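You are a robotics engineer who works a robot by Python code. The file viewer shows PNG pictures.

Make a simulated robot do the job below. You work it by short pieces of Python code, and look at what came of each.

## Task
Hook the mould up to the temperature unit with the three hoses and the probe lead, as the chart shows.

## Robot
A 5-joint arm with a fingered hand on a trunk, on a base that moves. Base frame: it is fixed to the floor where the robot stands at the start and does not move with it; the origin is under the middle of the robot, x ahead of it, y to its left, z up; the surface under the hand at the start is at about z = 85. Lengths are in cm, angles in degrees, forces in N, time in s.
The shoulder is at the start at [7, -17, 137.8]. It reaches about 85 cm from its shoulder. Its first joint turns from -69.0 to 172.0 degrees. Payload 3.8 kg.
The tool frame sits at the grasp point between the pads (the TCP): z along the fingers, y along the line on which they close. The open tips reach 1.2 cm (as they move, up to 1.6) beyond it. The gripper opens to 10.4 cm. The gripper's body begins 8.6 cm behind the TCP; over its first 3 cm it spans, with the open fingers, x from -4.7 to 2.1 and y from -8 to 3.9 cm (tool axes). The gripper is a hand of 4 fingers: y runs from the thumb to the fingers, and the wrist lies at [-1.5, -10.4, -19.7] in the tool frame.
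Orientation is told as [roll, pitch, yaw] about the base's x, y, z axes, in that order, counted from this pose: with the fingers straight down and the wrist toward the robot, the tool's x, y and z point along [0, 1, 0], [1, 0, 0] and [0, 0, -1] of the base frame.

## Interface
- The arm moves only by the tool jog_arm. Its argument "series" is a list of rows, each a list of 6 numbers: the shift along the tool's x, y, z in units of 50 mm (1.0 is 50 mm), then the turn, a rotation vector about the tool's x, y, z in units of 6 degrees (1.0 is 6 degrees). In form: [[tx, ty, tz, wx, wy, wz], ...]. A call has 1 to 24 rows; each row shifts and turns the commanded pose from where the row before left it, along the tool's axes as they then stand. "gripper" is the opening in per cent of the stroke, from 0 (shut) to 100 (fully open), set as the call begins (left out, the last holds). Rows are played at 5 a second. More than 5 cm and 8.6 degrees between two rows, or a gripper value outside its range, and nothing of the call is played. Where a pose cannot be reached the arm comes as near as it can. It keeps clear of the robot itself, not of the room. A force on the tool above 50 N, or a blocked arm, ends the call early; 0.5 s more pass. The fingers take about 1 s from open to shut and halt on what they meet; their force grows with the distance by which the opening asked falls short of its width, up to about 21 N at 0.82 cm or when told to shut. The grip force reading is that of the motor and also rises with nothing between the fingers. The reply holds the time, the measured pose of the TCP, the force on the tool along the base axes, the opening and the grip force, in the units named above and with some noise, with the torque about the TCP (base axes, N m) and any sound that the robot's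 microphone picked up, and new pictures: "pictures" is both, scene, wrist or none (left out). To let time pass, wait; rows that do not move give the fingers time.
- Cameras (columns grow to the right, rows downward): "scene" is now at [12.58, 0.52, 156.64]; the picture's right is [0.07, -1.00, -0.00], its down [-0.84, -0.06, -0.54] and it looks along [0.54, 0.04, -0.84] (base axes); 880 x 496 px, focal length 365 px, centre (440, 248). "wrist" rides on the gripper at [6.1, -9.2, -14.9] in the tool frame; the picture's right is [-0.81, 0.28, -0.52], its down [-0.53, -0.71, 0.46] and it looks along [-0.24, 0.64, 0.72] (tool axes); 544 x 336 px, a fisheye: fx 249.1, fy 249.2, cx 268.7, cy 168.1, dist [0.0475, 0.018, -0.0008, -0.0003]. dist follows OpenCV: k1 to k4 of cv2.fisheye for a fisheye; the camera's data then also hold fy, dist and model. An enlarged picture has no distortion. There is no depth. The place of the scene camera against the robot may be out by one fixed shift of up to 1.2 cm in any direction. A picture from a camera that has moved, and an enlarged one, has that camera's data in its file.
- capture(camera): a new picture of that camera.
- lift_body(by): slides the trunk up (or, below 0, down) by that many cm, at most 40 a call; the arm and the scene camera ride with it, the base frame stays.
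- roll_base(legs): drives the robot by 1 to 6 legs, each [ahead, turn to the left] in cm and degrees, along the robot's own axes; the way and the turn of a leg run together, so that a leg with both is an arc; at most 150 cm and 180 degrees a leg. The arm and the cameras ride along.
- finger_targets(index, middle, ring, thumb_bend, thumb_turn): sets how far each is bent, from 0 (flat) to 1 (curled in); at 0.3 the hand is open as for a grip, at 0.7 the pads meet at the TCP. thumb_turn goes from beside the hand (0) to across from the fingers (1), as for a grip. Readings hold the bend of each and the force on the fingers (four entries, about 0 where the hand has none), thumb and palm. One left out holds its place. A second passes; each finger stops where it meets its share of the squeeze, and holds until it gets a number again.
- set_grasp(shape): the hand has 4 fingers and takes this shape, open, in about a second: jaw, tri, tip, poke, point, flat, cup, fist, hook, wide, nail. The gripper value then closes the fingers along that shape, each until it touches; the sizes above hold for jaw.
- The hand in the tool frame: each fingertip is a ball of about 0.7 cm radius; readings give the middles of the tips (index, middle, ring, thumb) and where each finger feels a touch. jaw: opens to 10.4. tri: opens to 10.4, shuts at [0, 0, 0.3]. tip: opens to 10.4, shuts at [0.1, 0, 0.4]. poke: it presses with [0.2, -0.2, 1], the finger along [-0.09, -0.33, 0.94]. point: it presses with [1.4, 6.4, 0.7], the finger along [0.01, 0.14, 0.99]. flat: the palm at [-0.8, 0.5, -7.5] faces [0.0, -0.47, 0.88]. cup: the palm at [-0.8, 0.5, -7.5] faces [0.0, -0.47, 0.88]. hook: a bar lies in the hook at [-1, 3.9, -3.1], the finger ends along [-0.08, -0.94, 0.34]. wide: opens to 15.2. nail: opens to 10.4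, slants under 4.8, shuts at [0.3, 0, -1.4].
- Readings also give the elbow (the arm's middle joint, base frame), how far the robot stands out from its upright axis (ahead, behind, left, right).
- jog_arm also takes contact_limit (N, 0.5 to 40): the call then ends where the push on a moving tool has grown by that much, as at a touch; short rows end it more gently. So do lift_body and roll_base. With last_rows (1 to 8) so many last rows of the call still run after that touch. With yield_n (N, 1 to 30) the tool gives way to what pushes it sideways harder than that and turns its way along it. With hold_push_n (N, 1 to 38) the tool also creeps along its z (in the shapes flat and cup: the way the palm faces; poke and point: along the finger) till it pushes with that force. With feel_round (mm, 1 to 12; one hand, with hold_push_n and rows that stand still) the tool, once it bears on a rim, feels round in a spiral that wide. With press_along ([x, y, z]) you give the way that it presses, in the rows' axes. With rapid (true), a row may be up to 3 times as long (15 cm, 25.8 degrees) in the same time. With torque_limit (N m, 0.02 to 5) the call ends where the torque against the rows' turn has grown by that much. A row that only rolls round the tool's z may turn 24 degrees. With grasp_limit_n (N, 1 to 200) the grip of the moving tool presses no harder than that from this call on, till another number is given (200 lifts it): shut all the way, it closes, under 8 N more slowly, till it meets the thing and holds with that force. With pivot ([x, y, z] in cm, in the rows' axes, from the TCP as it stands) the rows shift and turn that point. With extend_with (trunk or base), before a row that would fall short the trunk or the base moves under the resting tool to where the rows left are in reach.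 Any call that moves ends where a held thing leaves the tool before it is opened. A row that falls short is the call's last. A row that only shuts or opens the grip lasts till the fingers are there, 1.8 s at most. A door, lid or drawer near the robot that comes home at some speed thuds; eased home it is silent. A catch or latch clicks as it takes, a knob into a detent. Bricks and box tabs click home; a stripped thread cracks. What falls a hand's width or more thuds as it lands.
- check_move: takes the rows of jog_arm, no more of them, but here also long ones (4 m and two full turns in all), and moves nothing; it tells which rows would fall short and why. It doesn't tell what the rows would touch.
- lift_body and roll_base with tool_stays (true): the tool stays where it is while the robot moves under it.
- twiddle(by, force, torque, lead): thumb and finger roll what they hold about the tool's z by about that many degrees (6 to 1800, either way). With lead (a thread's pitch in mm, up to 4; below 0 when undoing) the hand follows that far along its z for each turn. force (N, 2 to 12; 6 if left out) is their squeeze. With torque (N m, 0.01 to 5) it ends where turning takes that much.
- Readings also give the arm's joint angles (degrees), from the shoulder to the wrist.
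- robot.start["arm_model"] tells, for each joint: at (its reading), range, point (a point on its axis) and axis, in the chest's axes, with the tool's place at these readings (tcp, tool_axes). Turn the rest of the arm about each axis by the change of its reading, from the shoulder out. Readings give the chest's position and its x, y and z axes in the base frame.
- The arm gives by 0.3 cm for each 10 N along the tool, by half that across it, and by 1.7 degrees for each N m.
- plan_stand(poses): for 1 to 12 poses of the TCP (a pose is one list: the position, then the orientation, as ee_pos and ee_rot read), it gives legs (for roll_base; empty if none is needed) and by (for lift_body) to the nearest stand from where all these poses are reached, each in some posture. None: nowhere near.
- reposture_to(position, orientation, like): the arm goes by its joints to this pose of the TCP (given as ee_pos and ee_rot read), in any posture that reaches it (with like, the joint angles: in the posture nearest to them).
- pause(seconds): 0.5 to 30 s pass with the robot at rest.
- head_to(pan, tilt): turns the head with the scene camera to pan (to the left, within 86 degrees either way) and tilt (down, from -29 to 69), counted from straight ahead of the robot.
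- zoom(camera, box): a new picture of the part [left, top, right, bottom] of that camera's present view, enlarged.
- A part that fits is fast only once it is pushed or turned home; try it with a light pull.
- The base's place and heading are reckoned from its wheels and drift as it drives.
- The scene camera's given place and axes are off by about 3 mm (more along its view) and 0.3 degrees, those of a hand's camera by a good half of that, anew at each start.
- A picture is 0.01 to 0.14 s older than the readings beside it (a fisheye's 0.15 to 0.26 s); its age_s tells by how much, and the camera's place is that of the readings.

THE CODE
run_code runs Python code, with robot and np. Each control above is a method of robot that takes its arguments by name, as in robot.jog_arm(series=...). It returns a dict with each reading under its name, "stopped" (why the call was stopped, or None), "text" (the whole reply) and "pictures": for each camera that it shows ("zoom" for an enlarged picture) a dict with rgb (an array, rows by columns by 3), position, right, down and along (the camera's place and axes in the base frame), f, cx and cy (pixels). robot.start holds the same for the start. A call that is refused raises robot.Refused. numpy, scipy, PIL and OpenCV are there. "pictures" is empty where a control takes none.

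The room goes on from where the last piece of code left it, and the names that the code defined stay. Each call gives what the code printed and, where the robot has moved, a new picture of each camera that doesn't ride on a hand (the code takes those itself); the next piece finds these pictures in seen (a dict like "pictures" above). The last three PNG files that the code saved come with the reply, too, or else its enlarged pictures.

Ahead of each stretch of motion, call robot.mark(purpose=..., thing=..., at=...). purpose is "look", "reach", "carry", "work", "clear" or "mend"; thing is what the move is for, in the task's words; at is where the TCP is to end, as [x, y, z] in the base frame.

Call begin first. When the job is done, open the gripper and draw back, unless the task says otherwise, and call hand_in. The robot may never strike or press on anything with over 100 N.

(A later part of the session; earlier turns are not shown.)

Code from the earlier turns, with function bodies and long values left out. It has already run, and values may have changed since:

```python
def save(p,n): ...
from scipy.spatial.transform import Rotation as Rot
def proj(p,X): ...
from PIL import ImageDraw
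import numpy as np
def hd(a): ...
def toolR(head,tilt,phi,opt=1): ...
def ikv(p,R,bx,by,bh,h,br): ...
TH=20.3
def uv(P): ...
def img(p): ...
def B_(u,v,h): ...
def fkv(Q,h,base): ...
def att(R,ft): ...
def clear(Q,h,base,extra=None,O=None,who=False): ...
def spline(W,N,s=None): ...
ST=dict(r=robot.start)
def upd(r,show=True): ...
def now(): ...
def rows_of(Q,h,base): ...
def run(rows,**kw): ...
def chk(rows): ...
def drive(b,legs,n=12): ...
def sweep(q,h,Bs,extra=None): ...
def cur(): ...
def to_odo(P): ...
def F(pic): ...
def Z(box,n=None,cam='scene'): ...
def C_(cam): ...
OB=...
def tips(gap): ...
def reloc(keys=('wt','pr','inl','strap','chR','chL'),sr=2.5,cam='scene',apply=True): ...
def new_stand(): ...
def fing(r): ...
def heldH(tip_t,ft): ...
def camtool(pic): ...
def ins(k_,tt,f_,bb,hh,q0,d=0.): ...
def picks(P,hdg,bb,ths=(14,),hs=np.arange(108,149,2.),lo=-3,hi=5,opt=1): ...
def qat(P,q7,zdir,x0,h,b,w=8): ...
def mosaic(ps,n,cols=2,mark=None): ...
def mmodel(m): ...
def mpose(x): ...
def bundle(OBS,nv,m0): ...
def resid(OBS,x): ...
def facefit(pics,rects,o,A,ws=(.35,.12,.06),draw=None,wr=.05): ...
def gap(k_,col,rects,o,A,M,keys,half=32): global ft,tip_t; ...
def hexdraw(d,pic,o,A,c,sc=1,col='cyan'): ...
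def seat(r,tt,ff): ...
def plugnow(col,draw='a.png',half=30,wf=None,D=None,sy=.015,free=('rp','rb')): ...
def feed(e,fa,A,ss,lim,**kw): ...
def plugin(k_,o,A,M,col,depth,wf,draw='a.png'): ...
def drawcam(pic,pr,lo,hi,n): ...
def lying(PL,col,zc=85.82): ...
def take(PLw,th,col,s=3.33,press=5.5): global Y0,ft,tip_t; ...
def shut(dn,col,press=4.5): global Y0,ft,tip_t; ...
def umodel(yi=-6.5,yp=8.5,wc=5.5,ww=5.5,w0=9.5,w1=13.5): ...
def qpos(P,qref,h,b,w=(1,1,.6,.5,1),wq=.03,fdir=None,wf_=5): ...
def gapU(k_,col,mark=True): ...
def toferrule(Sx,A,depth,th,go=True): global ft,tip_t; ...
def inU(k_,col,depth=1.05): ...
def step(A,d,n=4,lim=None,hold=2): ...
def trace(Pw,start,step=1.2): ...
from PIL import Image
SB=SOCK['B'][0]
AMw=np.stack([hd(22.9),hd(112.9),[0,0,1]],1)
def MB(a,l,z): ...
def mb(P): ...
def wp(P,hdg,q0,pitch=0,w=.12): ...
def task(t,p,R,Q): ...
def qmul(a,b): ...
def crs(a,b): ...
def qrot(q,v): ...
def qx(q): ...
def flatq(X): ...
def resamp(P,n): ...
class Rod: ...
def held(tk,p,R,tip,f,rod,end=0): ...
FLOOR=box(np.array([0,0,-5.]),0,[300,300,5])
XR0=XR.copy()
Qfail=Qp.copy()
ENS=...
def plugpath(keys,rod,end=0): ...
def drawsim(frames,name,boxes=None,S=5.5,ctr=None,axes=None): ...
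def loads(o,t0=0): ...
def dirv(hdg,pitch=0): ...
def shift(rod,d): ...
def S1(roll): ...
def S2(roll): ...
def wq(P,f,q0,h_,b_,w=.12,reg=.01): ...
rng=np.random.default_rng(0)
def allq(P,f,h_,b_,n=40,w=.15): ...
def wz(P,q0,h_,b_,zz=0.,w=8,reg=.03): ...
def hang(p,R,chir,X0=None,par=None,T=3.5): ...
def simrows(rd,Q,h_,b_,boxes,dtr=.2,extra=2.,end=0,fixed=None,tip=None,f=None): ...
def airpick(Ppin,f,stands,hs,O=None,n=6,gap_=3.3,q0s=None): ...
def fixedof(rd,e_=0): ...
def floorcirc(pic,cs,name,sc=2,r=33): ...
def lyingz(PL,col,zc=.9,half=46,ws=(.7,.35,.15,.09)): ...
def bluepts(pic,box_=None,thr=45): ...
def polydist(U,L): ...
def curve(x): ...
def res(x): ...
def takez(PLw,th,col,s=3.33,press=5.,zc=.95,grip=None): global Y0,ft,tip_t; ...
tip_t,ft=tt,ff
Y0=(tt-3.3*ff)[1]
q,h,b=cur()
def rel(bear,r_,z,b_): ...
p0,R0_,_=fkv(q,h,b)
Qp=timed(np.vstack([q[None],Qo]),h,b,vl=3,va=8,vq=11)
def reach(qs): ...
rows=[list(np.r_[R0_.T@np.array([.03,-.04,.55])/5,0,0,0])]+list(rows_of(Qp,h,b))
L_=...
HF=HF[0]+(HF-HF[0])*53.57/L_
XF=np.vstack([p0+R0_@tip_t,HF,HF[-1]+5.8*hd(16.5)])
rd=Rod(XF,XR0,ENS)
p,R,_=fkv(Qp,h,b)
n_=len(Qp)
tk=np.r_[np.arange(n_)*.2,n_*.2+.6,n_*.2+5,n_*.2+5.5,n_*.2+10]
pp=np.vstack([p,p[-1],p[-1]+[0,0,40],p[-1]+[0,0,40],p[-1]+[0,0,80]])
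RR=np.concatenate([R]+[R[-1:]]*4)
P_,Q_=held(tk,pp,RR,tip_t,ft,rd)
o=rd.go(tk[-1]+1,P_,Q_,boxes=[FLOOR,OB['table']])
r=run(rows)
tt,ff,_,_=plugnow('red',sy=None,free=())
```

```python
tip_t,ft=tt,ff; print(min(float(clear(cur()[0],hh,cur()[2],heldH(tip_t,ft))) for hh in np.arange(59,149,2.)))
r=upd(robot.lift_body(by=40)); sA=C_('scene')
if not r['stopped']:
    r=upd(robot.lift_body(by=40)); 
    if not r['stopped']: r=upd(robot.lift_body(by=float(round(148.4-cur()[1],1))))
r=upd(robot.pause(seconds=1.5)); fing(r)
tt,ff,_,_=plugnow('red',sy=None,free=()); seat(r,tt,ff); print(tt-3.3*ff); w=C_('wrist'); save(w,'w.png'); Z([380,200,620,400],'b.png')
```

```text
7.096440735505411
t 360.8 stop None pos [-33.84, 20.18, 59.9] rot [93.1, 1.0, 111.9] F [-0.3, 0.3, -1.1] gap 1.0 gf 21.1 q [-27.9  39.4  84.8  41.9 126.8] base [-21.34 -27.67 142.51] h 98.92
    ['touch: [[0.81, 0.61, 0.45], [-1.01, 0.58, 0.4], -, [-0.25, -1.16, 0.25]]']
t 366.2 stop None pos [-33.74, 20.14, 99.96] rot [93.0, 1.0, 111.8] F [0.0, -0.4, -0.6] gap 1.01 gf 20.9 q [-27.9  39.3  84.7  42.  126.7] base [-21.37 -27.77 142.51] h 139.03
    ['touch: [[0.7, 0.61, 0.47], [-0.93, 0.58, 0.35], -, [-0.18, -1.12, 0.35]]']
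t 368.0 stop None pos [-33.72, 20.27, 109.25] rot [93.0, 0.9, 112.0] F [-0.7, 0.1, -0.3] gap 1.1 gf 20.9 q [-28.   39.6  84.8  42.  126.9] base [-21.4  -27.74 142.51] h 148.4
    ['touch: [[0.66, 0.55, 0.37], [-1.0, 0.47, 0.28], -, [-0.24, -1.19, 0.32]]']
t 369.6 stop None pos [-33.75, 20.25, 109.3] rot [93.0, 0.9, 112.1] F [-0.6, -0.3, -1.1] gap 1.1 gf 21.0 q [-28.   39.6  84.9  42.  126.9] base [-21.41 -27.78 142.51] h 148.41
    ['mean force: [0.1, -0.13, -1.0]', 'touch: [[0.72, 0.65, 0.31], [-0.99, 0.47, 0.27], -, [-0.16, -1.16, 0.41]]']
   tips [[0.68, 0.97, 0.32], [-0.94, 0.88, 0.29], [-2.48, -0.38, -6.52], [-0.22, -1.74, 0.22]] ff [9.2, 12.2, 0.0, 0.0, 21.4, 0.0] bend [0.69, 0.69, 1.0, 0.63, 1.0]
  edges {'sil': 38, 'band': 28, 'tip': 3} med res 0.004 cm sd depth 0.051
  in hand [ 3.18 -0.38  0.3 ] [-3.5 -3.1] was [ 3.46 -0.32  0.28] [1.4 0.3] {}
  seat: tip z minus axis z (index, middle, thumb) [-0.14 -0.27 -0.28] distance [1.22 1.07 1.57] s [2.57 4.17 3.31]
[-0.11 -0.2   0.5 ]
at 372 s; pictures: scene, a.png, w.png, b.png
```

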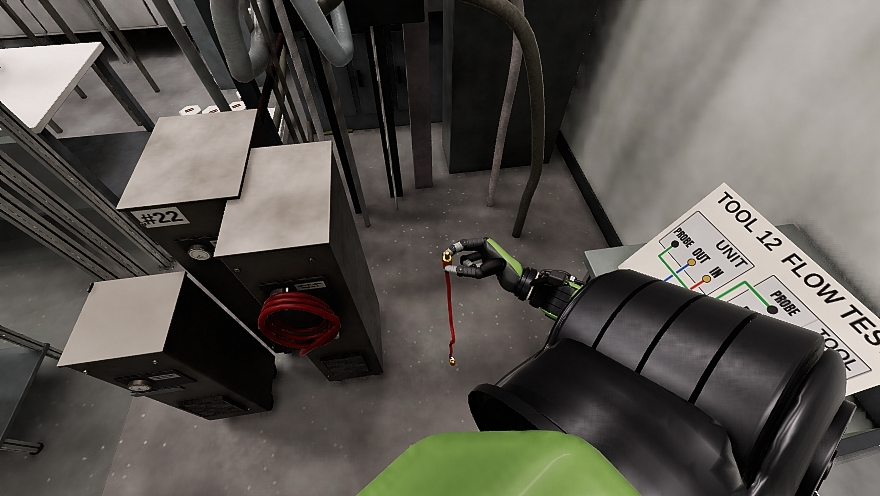

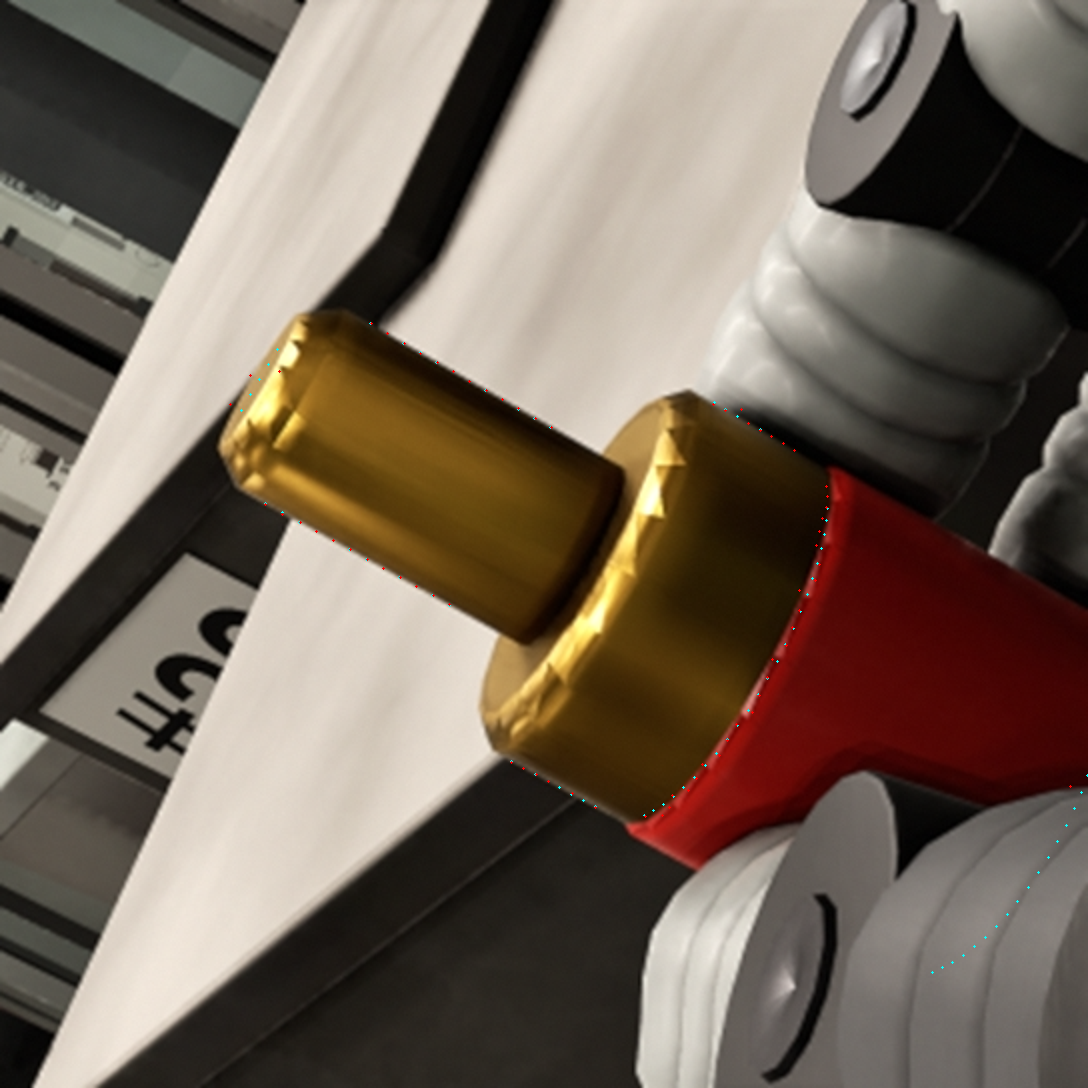

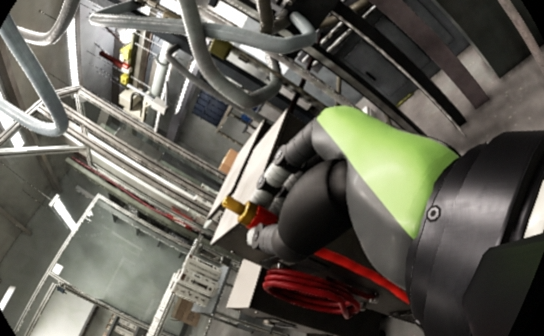

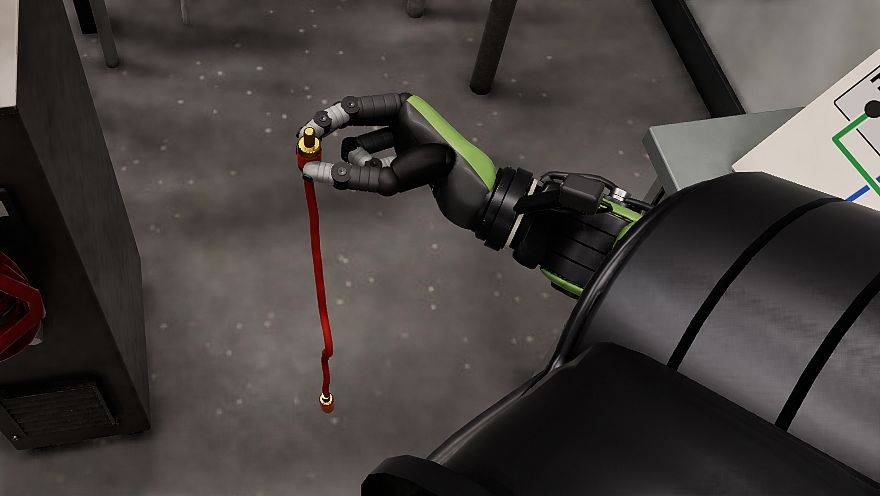

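```python
q,h,b=cur(); p,R,_=fkv(q,h,b); tip_t=np.array([3.2,-.36,.3]); ft=np.array([1,0,.025]); ft/=np.linalg.norm(ft); tipn,ftn=tip_t.copy(),ft.copy()
zH=Z([400,240,510,380]); save(zH,'b.png'); print(zH['rgb'].shape,robot.start.keys())
PAR=np.array([[e,1,mp,.5,1] for e,mp in ((500,40),(1000,40),(2000,40),(4000,40),(1000,15),(2000,15))],float); PAR[:,:3]*=(1/(54+2*PAR[:,2]))[:,None]
rh=hang(p,R,1,par=PAR,T=4); X=rh.x.transpose(1,2,0)
im=img(zH); im=im.resize((im.width*2,im.height*2),Image.BICUBIC); d=ImageDraw.Draw(im)
for j,c in enumerate(['cyan','yellow','lime','blue','magenta','white']): U=proj(F(zH),X[j])*2+[(j+1)*40,0]; d.line([tuple(x) for x in U],fill=c,width=3); d.ellipse([U[-2,0]-5,U[-2,1]-5,U[-2,0]+5,U[-2,1]+5],fill=c)
im.save('a.png'); print([(x[1,2]-x[-2,2]).round(1) for x in X])
```

```text
(496, 880, 3) dict_keys(['stopped', 'text', 'time_s', 'ee_pos', 'ee_rot', 'force', 'torque', 'finger_gap', 'gripper_force', 'shape', 'bend', 'finger forces', 'fingertips', 'joint angles', 'elbow', 'trunk travel left (down, up)', 'robot x, y, heading', 'stands out', 'chest position', 'chest axes', 'head pan, tilt', 'pictures', 'arm_model'])
[np.float64(53.2), np.float64(52.6), np.float64(51.4), np.float64(49.9), np.float64(52.0), np.float64(49.7)]
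at 375 s; pictures: b.png, a.png
```

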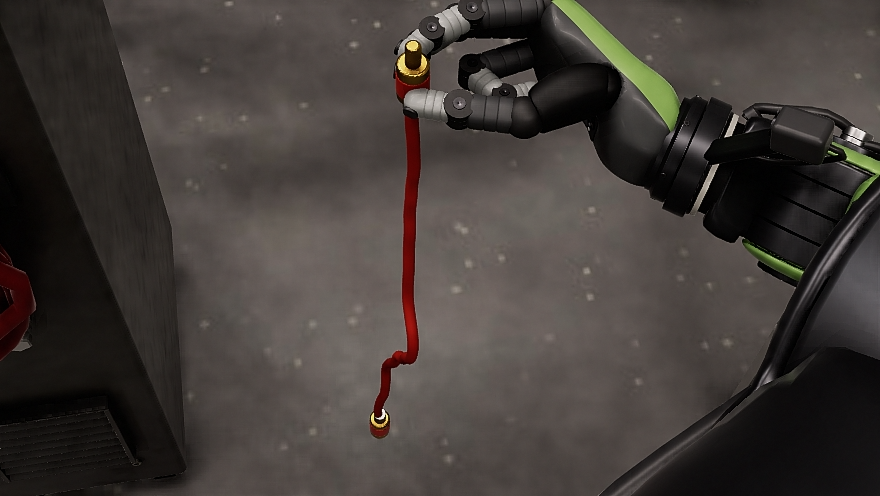

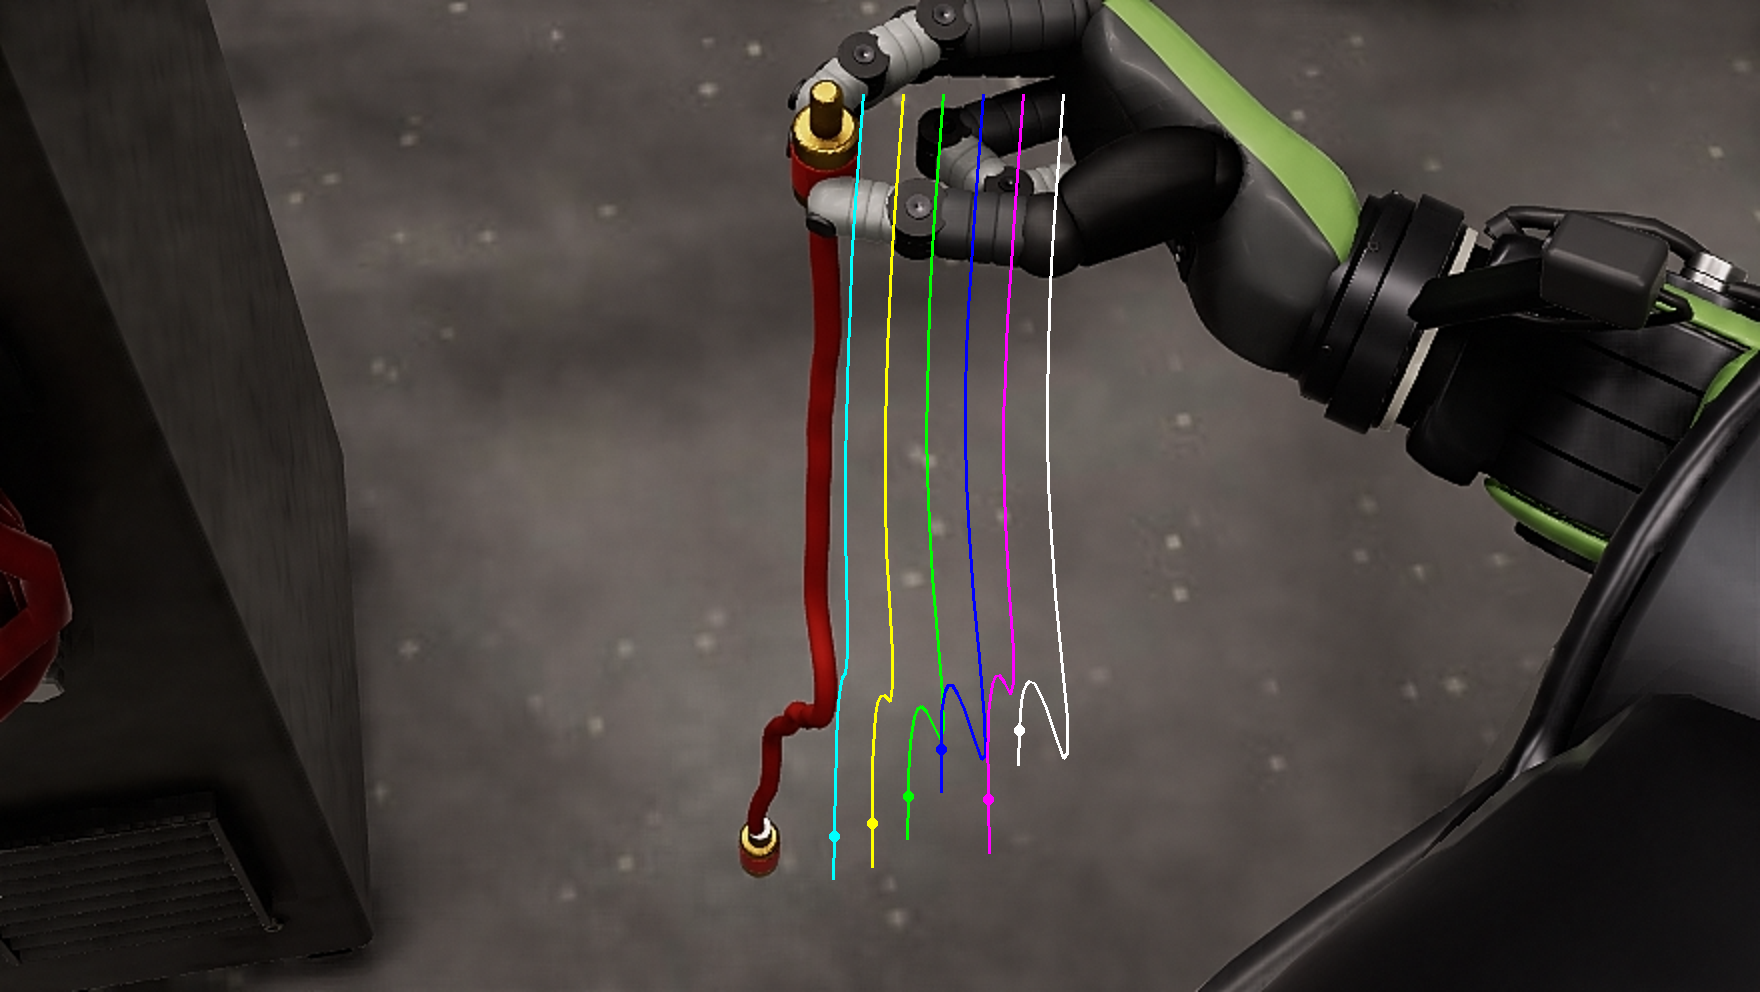

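```python
ENS=np.array([[7.5,.0078,.29,.3,1],[6,.007,.31,.25,1],[9,.009,.26,.35,1],[7.5,.0078,.29,.45,1]])
bB=B_(-10.6,-27.2,70.3); hB=148.4
qD=wq(MB(-11.5,7,96),dirv(24),Qfail[32],hB,bB,w=.12); p,R,k=fkv(qD,hB,bB); print(qD.round(0),mb(p).round(1),att(R,ft),clear(qD,hB,bB,heldH(tip_t,ft),who=True))
q,h,b=cur(); Qs=spline([q,(q+qD)/2+[0,0,4,0,0],qD],200); tt_=np.linspace(0,1,25); sm=tt_-np.sin(2*np.pi*tt_)/(2*np.pi)*.75; Qp=np.array([Qs[int(round(x*199))] for x in sm])
p,R,_=fkv(Qp,h,b)
for i in range(0,25,3): print(Qp[i].round(0),p[i].round(0),att(R[i],ft),R[i][2,2].round(2),round(float(clear(Qp[i],h,b,heldH(tip_t,ft))),1))
rows=rows_of(Qp,h,b); print(np.abs(np.array(rows)).max(0),np.linalg.norm(np.array(rows)[:,3:],axis=1).max()*6); chk(rows)
rh=hang(p[0],R[0],1,T=3); rd,o=simrows(rh,Qp,h,b,[FLOOR,OB['table']],extra=3); print([x[1][0,-2].round(0) for x in o[24::2]])
```

```text
[-39.  -0. 130. -89. 157.] [-11.5   7.   96. ] [24.  -0.4 39.5] {'blue1': (4.3, (11,)), 'blue2': (4.8, (7,))}
[-28.  40.  85.  42. 127.] [-34.  21. 109.] [51.  88.1 30. ] 0.05 24.4
[-28.  38.  87.  37. 128.] [-34.  21. 109.] [90.9 85.3 72.3] 0.05 24.2
[-29.  35.  92.  25. 131.] [-36.  20. 107.] [101.2  77.7  88.1] 0.03 23.9
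[-31.  28. 101.   5. 136.] [-38.  19. 105.] [100.4  63.4  82.8] -0.03 23.3
[-33.  20. 111. -23. 142.] [-37.  15. 101.] [95.3 44.  72.9] -0.19 23.0
[-35.  12. 120. -50. 148.] [-35.  10.  98.] [88.4 24.7 61.3] -0.43 24.2
[-37.   5. 126. -71. 153.] [-31.   5.  96.] [81.6 10.2 50.2] -0.63 26.2
[-38.   1. 129. -84. 156.] [-29.   1.  96.] [77.   2.7 42.9] -0.73 27.7
[-39.  -0. 130. -89. 157.] [-28.  -1.  96.] [74.7 -0.4 39.5] -0.77 28.4
[0.42 0.12 0.24 0.91 0.16 1.17] 8.817251688139564
every row is in reach
fingertips at the last pose, as now bent (base frame): [[-27.4, -0.9, 95.0], [-28.0, -2.6, 95.1], [-25.1, -5.0, 101.2], [-29.7, -1.3, 96.8]]
  pitch moment min/max [-0.1 -0.1 -0.1 -0.1] [3.8 3.5 4.2 3.8] last [3.8 3.4 4.1 3.8] yaw max [3.5 3.2 3.9 3.5]
  free plug [((-54, 25, 45), -138), ((-54, 25, 45), -139), ((-54, 24, 46), -136), ((-54, 25, 45), -138)]
[array([-30.,  -7.,  45.]), array([-30.,  -8.,  45.]), array([-30.,  -7.,  45.]), array([-30.,  -7.,  45.]), array([-30.,  -8.,  45.]), array([-30.,  -8.,  45.]), array([-30.,  -7.,  45.]), array([-30.,  -8.,  45.])]
at 378 s; pictures: scene
```

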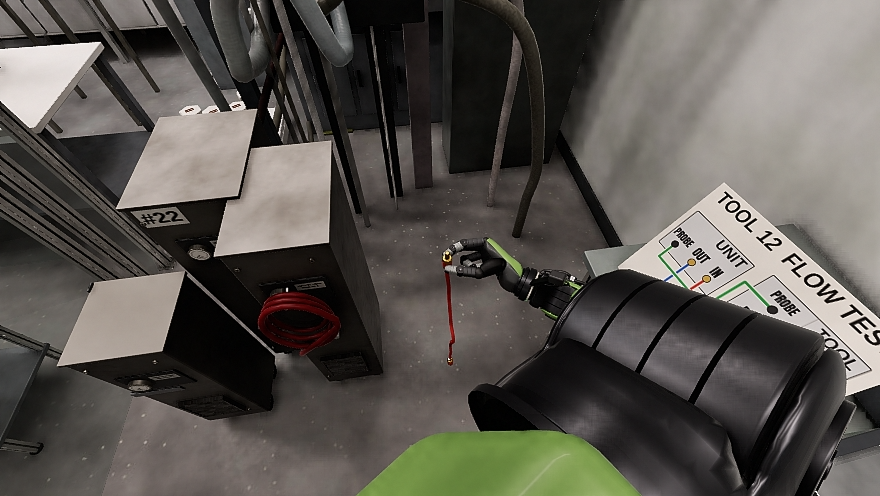

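```python
from scipy.optimize import minimize
def twolegs(b0,b1,umax=-10.,n=30,wt=.35):
    best=None
    for i in range(n):
        x0=rng.uniform([-40,-90,-40,-90],[40,90,40,90]); f=lambda x:drive(b0,x.reshape(2,2),1)[-1]-b1
        r=minimize(lambda x:np.sqrt(x[0]**2+(wt*x[1])**2+1)+np.sqrt(x[2]**2+(wt*x[3])**2+1),x0,constraints=[dict(type='eq',fun=f),dict(type='ineq',fun=lambda x:umax-np.array([uv(y)[0] for y in drive(b0,x.reshape(2,2),6)]))],method='SLSQP')
        if r.success and (best is None or r.fun<best.fun): best=r
    return best.x.reshape(2,2)
legs=twolegs(b,bB,n=12); Bs=drive(b,legs); print(legs.round(1),sweep(qD,hB,Bs,heldH(tip_t,ft)).round(1))
sm=tt_-np.sin(2*np.pi*tt_)/(2*np.pi)*.65; Qp=np.array([Qs[int(round(x*199))] for x in sm]); rows=rows_of(Qp,h,b); print(np.linalg.norm(np.array(rows)[:,3:],axis=1).max()*6)
robot.mark(purpose='carry',thing='red hose',at=to_odo(SB-3.2*hd(22.9)))
r=run(rows); fing(r)
def inhand(col,r=None,draw='a.png'):
    global Y0
    T=np.array((r or ST['r'])['fingertips']); Y0=(T[3,1]+1.38+T[:2,1].mean()-1.29)/2
    tt,ff,_,_=plugnow(col,draw=draw); print('   pinch',tt-3.3*ff); return tt,ff
if not r['stopped']:
    inhand('red',r,'b.png'); r=upd(robot.pause(seconds=1.5)); fing(r); tt,ff=inhand('red',r)
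```

```text
[[ -23.8   65.8]
 [   1.2 -116.5]] [28.4 27.4 26.4 25.5 24.7 23.9 23.2 22.7 22.3 22.  21.8 21.8 21.9 19.4 17.3 15.7 14.8 14.4 14.7 15.8 17.3 14.5 10.8  7.2  4.3]
8.237568169818081
t 383.9 stop None pos [-28.06, -1.4, 95.85] rot [1.1, 39.4, -14.4] F [-0.4, -0.5, -1.3] gap 0.95 gf 20.6 q [-38.7  -0.2 130.3 -89.  157.5] base [-21.43 -27.75 142.51] h 148.08
    ['touch: [[0.64, 0.57, 0.35], [-0.69, 0.65, 0.35], -, [-0.23, -1.23, 0.39]]', "joints allow a turn about the tool's z of: [0.0, 0.0]"]
   tips [[0.81, 0.81, 0.27], [-0.71, 1.1, 0.39], [-2.48, -0.38, -6.52], [-0.31, -1.59, 0.29]] ff [7.5, 12.7, 0.0, 0.1, 19.6, 0.2] bend [0.7, 0.67, 1.0, 0.63, 1.0]
  edges {'sil': 40, 'band': 38, 'tip': 0} med res 0.002 cm sd depth 0.024
  in hand [ 3.21 -0.67  0.26] [-1.1 -6.9] was [ 3.2  -0.36  0.3 ] [1.4 0. ] {'rp': 0.446, 'rb': 0.892}
   pinch [-0.06 -0.27  0.32]
t 386.8 stop None pos [-28.07, -1.38, 95.84] rot [1.1, 39.4, -14.4] F [0.4, 0.2, -1.3] gap 0.91 gf 20.7 q [-38.7  -0.2 130.3 -89.1 157.4] base [-21.43 -27.73 142.51] h 148.08
    ['mean force: [0.08, 0.2, -0.99]', 'touch: [[0.74, 0.64, 0.44], [-0.56, 0.54, 0.38], -, [0.13, -1.14, 0.33]]']
   tips [[0.84, 0.93, 0.35], [-0.58, 0.99, 0.39], [-2.48, -0.38, -6.52], [0.12, -1.7, 0.25]] ff [8.4, 12.0, 0.1, 0.1, 19.7, 0.0] bend [0.68, 0.67, 1.0, 0.63, 1.0]
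  edges {'sil': 40, 'band': 37, 'tip': 5} med res 0.001 cm sd depth 0.034
  in hand [ 3.48 -0.45  0.18] [-0.8 -2.1] was [ 3.2  -0.36  0.3 ] [1.4 0. ] {'rp': 0.443, 'rb': 0.885}
   pinch [ 0.18 -0.32  0.23]
at 387 s; pictures: scene, b.png, a.png
```

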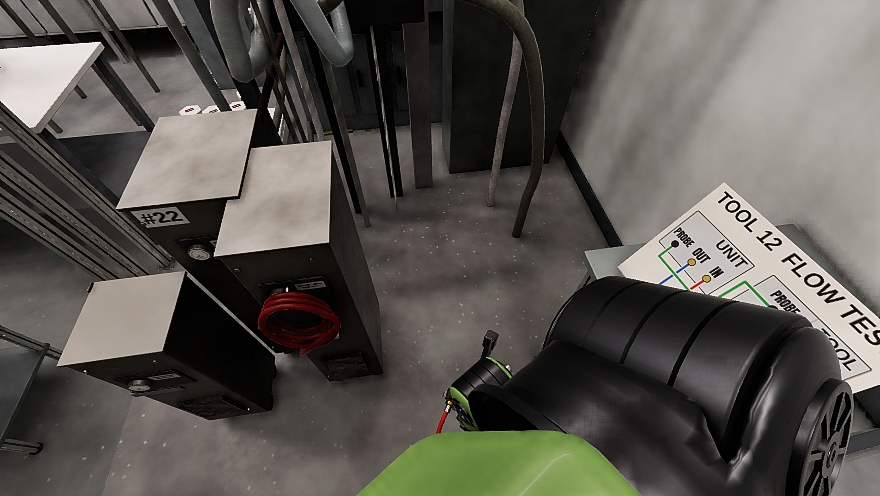

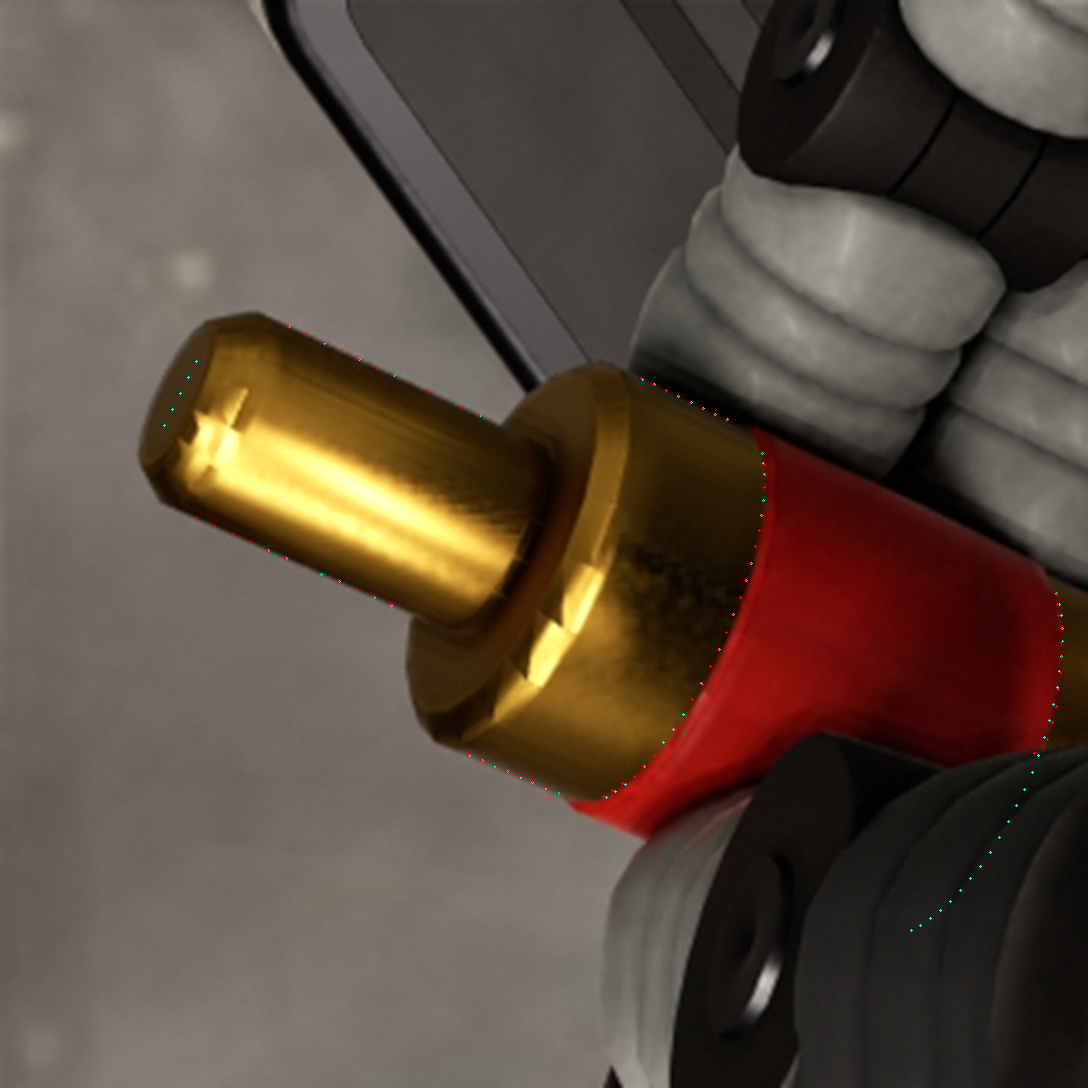

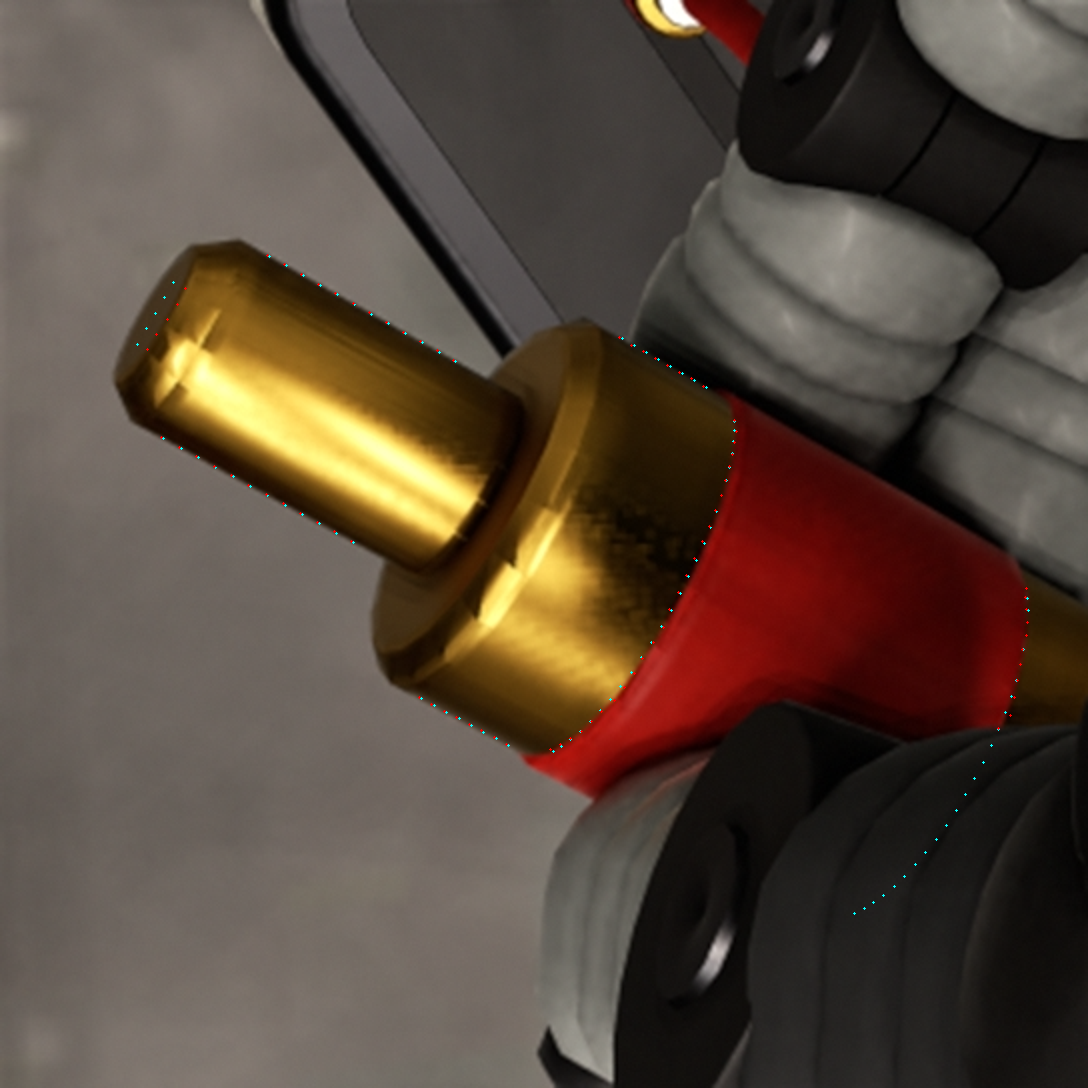

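```python
q,h,b=cur(); d=bB[:2]-b[:2]; a1=np.degrees(np.arctan2(-d[1],-d[0])); legs=[[0,a1-b[2]],[-np.linalg.norm(d),0],[0,bB[2]-a1]]; Bs=drive(b,legs); cl=sweep(q,h,Bs,heldH(tip_t,ft)); print(np.round(legs,1),cl.min().round(1))
if cl.min()>3:
    r=upd(robot.roll_base(legs=[[round(float(x),1) for x in l] for l in legs])); new_stand(); reloc(keys=('wt','pr','inl','chR','chL'),sr=3.5); q,h,b=cur(); print(uv(b),b[2]-TH,mb(fkv(q,h,b)[0]))
    tt,ff=inhand('red',r); w=C_('wrist'); Image.fromarray(w['rgb']).resize((1088,672),Image.BICUBIC).save('w.png')
    for d_ in (-1.2,1.05): print(ins('B',tt,ff,b,h,Qfail[-1],d=d_))
```

```text
[[  0.   33.8]
 [-21.7   0. ]
 [  0.  -84.6]] 4.1
t 389.9 stop stopped in leg 1: the held thing left the tool; the commanded pose is now the measured one pos [-40.9, -8.81, 95.87] rot [0.9, 39.5, 17.0] F [0.0, -0.6, -0.3] gap 0.0 gf 21.2 q [-38.6  -0.4 130.3 -89.2 157.3] base [-21.43 -27.73 173.98] h 148.08
    ['heard: thud, thud, thud', 'stopped in leg 1: the held thing left the tool; the commanded pose is now the measured one']
Traceback (most recent call last):
  File "code259", line 3, in <module>
    r=upd(robot.roll_base(legs=[[round(float(x),1) for x in l] for l in legs])); new_stand(); reloc(keys=('wt','pr','inl','chR','chL'),sr=3.5); q,h,b=cur(); print(uv(b),b[2]-TH,mb(fkv(q,h,b)[0]))
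                                                                                              ~~~~~^^^^^^^^^^^^^^^^^^^^^^^^^^^^^^^^^^^^^^^^^^^
  File "code35", line 22, in reloc
    r=least_squares(f,d0,loss='soft_l1',f_scale=.1); print('\n drift',r.x,'res',np.abs(r.fun[:-3]).max().round(2),len(O))
                                                                                ~~~~~~~~~~~~~~~~~~~~~~^^
ValueError: zero-size array to reduction operation maximum which has no identity
at 390 s; pictures: scene
```

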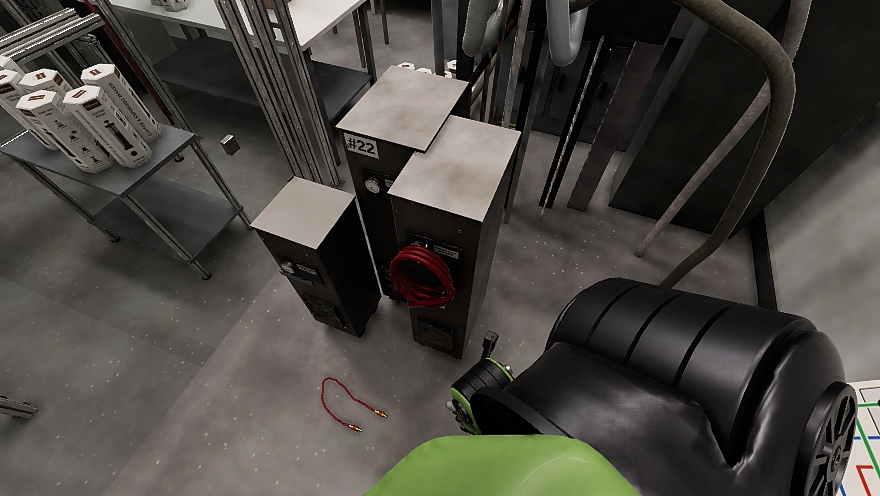

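```python
sG=C_('scene'); zG=Z([290,360,420,445],'a.png'); q,h,b=cur(); print(q,h,uv(b),b[2]-TH)
def Rroll(f,ph,th=3.):
    f=np.array(f,float); y0=np.cross([0,0,-1.],f); y0=y0/np.linalg.norm(y0) if np.linalg.norm(y0)>1e-3 else -AMw[:,1]; z0=np.cross(f,y0); R=np.stack([f,y0,z0],1)@Rot.from_euler('y',th,degrees=True).as_matrix()
    return Rot.from_rotvec(np.radians(ph)[:,None]*f).as_matrix()@R
print((Rroll(hd(23),np.array([20.]))[0]-toolR(23,3,np.array([20.]),1)[0]).round(2))
def gridpick(p,f,U,V,H,h_,ph,O,extra=None,minc=0.):
    P=U[...,None]*hd(TH)+V[...,None]*hd(TH+90); R=Rroll(f,ph); out=[]
    for br in (0,1):
        k=ikv(np.array(p,float),R,P[...,0,None],P[...,1,None],H[...,None]+TH,h_[...,None],br); g=k['g']
        cr=(g[...,:-1]*g[...,1:]<=0)&(k['marg'][...,:-1]>3)&(k['marg'][...,1:]>3)&(np.abs(g[...,:-1]-g[...,1:])<20)
        for idx in zip(*np.nonzero(cr)):
            s_=idx[:-1]; qq=k['q'][idx]; st=(U[s_],V[s_],H[s_]); c=float(clear(qq,h_[s_],B_(*st),extra,O=O))
            if c>minc: out.append((round(c,1),tuple(float(x) for x in st),float(h_[s_]),float(ph[idx[-1]]),qq.round(0),round(float(k['marg'][idx]))))
    return sorted(out,key=lambda t:-t[0])
On={k:v for k,v in OB.items() if k in('table','mould','plateL','plateR','unit','gauge','chart','wall','carton','sIN','pOUT','strap')}
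U,V,H,hh=np.meshgrid(np.arange(-22,-1,6.),np.arange(-70,-9,10.),np.arange(0,111,15.),np.arange(112,149,9.),indexing='ij')
for a_,l_,z_,pit in ((25,-9,88.2,-57),(25,-13,88.2,-57),(22,-10,92,-70),(22,-10,96,-50)):
    res=gridpick(MB(a_,l_,z_),dirv(23,pit),U,V,H,hh,np.arange(-180,181,3.),On,tips(3.2),-1.5); print(a_,l_,z_,pit,len(res)); [print('   ',x) for x in res[:7]]
```

```text
[-38.6  -0.4 130.3 -89.2 157.3] 148.08 [-30.25 -17.99] 152.50661319202507
[[-0. -0. -0.]
 [-0.  0.  0.]
 [-0.  0.  0.]]
25 -9 88.2 -57 49
    (1.3, (-16.0, -40.0, 60.0), 112.0, 99.0, array([-23.,  81.,  63.,  78., -53.]), 37)
    (1.2, (-4.0, -70.0, 90.0), 121.0, 84.0, array([-32.,  77.,  67.,  58., -54.]), 34)
    (0.7, (-16.0, -60.0, 75.0), 112.0, 102.0, array([-18.,  78.,  64.,  61., -50.]), 42)
    (0.7, (-10.0, -60.0, 90.0), 121.0, 78.0, array([-40.,  78.,  48.,  82., -58.]), 26)
    (0.6, (-16.0, -60.0, 90.0), 121.0, 96.0, array([-26.,  69.,  34.,  82., -58.]), 12)
    (0.6, (-16.0, -40.0, 75.0), 121.0, 96.0, array([-35.,  71.,  39.,  92., -65.]), 17)
    (0.6, (-4.0, -70.0, 105.0), 121.0, 63.0, array([-48.,  80.,  40.,  89., -55.]), 18)
25 -13 88.2 -57 39
    (3.4, (-4.0, -70.0, 105.0), 121.0, 54.0, array([-42.,  78.,  34.,  99., -52.]), 12)
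    (2.6, (-16.0, -30.0, 60.0), 112.0, 90.0, array([-28.,  82.,  39., 108., -55.]), 7)
    (1.8, (-16.0, -60.0, 75.0), 112.0, 93.0, array([-18.,  80.,  56.,  75., -48.]), 34)
    (1.4, (-10.0, -60.0, 90.0), 121.0, 72.0, array([-44.,  79.,  43.,  90., -60.]), 21)
    (0.9, (-4.0, -70.0, 105.0), 130.0, 78.0, array([-39.,  63.,  38.,  80., -64.]), 16)
    (0.7, (-16.0, -60.0, 90.0), 121.0, 93.0, array([-29.,  69.,  29.,  90., -60.]), 7)
    (0.6, (-22.0, -50.0, 75.0), 112.0, 102.0, array([-21.,  77.,  34.,  91., -52.]), 12)
22 -10 92 -70 31
    (1.5, (-4.0, -70.0, 105.0), 121.0, 57.0, array([-39.,  78.,  36., 105., -44.]), 10)
    (1.4, (-10.0, -60.0, 90.0), 121.0, 69.0, array([-33.,  78.,  44.,  99., -44.]), 16)
    (1.2, (-10.0, -50.0, 75.0), 121.0, 75.0, array([-33.,  80.,  61.,  90., -46.]), 25)
    (0.9, (-4.0, -50.0, 90.0), 130.0, 69.0, array([-56.,  72.,  57.,  89., -66.]), 10)
    (0.5, (-4.0, -70.0, 90.0), 121.0, 75.0, array([-31.,  80.,  65.,  74., -42.]), 35)
    (0.5, (-4.0, -70.0, 105.0), 130.0, 75.0, array([-36.,  66.,  40.,  87., -52.]), 18)
    (0.5, (-4.0, -60.0, 105.0), 130.0, 66.0, array([-51.,  66.,  40.,  98., -61.]), 15)
22 -10 96 -50 29
    (1.6, (-4.0, -70.0, 90.0), 121.0, 39.0, array([-60., 115.,  52.,  93., -52.]), 6)
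    (1.1, (-10.0, -70.0, 90.0), 112.0, 48.0, array([-53., 112.,  36., 105., -48.]), 10)
    (0.8, (-10.0, -70.0, 105.0), 130.0, 63.0, array([-40.,  77.,  33.,  89., -57.]), 11)
    (0.8, (-16.0, -30.0, 45.0), 112.0, 54.0, array([-61., 131.,  46., 110., -74.]), 5)
    (0.7, (-10.0, -70.0, 90.0), 121.0, 60.0, array([-54., 103.,  50.,  84., -53.]), 12)
    (0.6, (-16.0, -50.0, 75.0), 121.0, 57.0, array([-61., 106.,  45.,  97., -66.]), 5)
    (0.4, (-10.0, -20.0, 30.0), 112.0, 63.0, array([-54., 133.,  65., 100., -77.]), 12)
at 390 s; pictures: a.png
```

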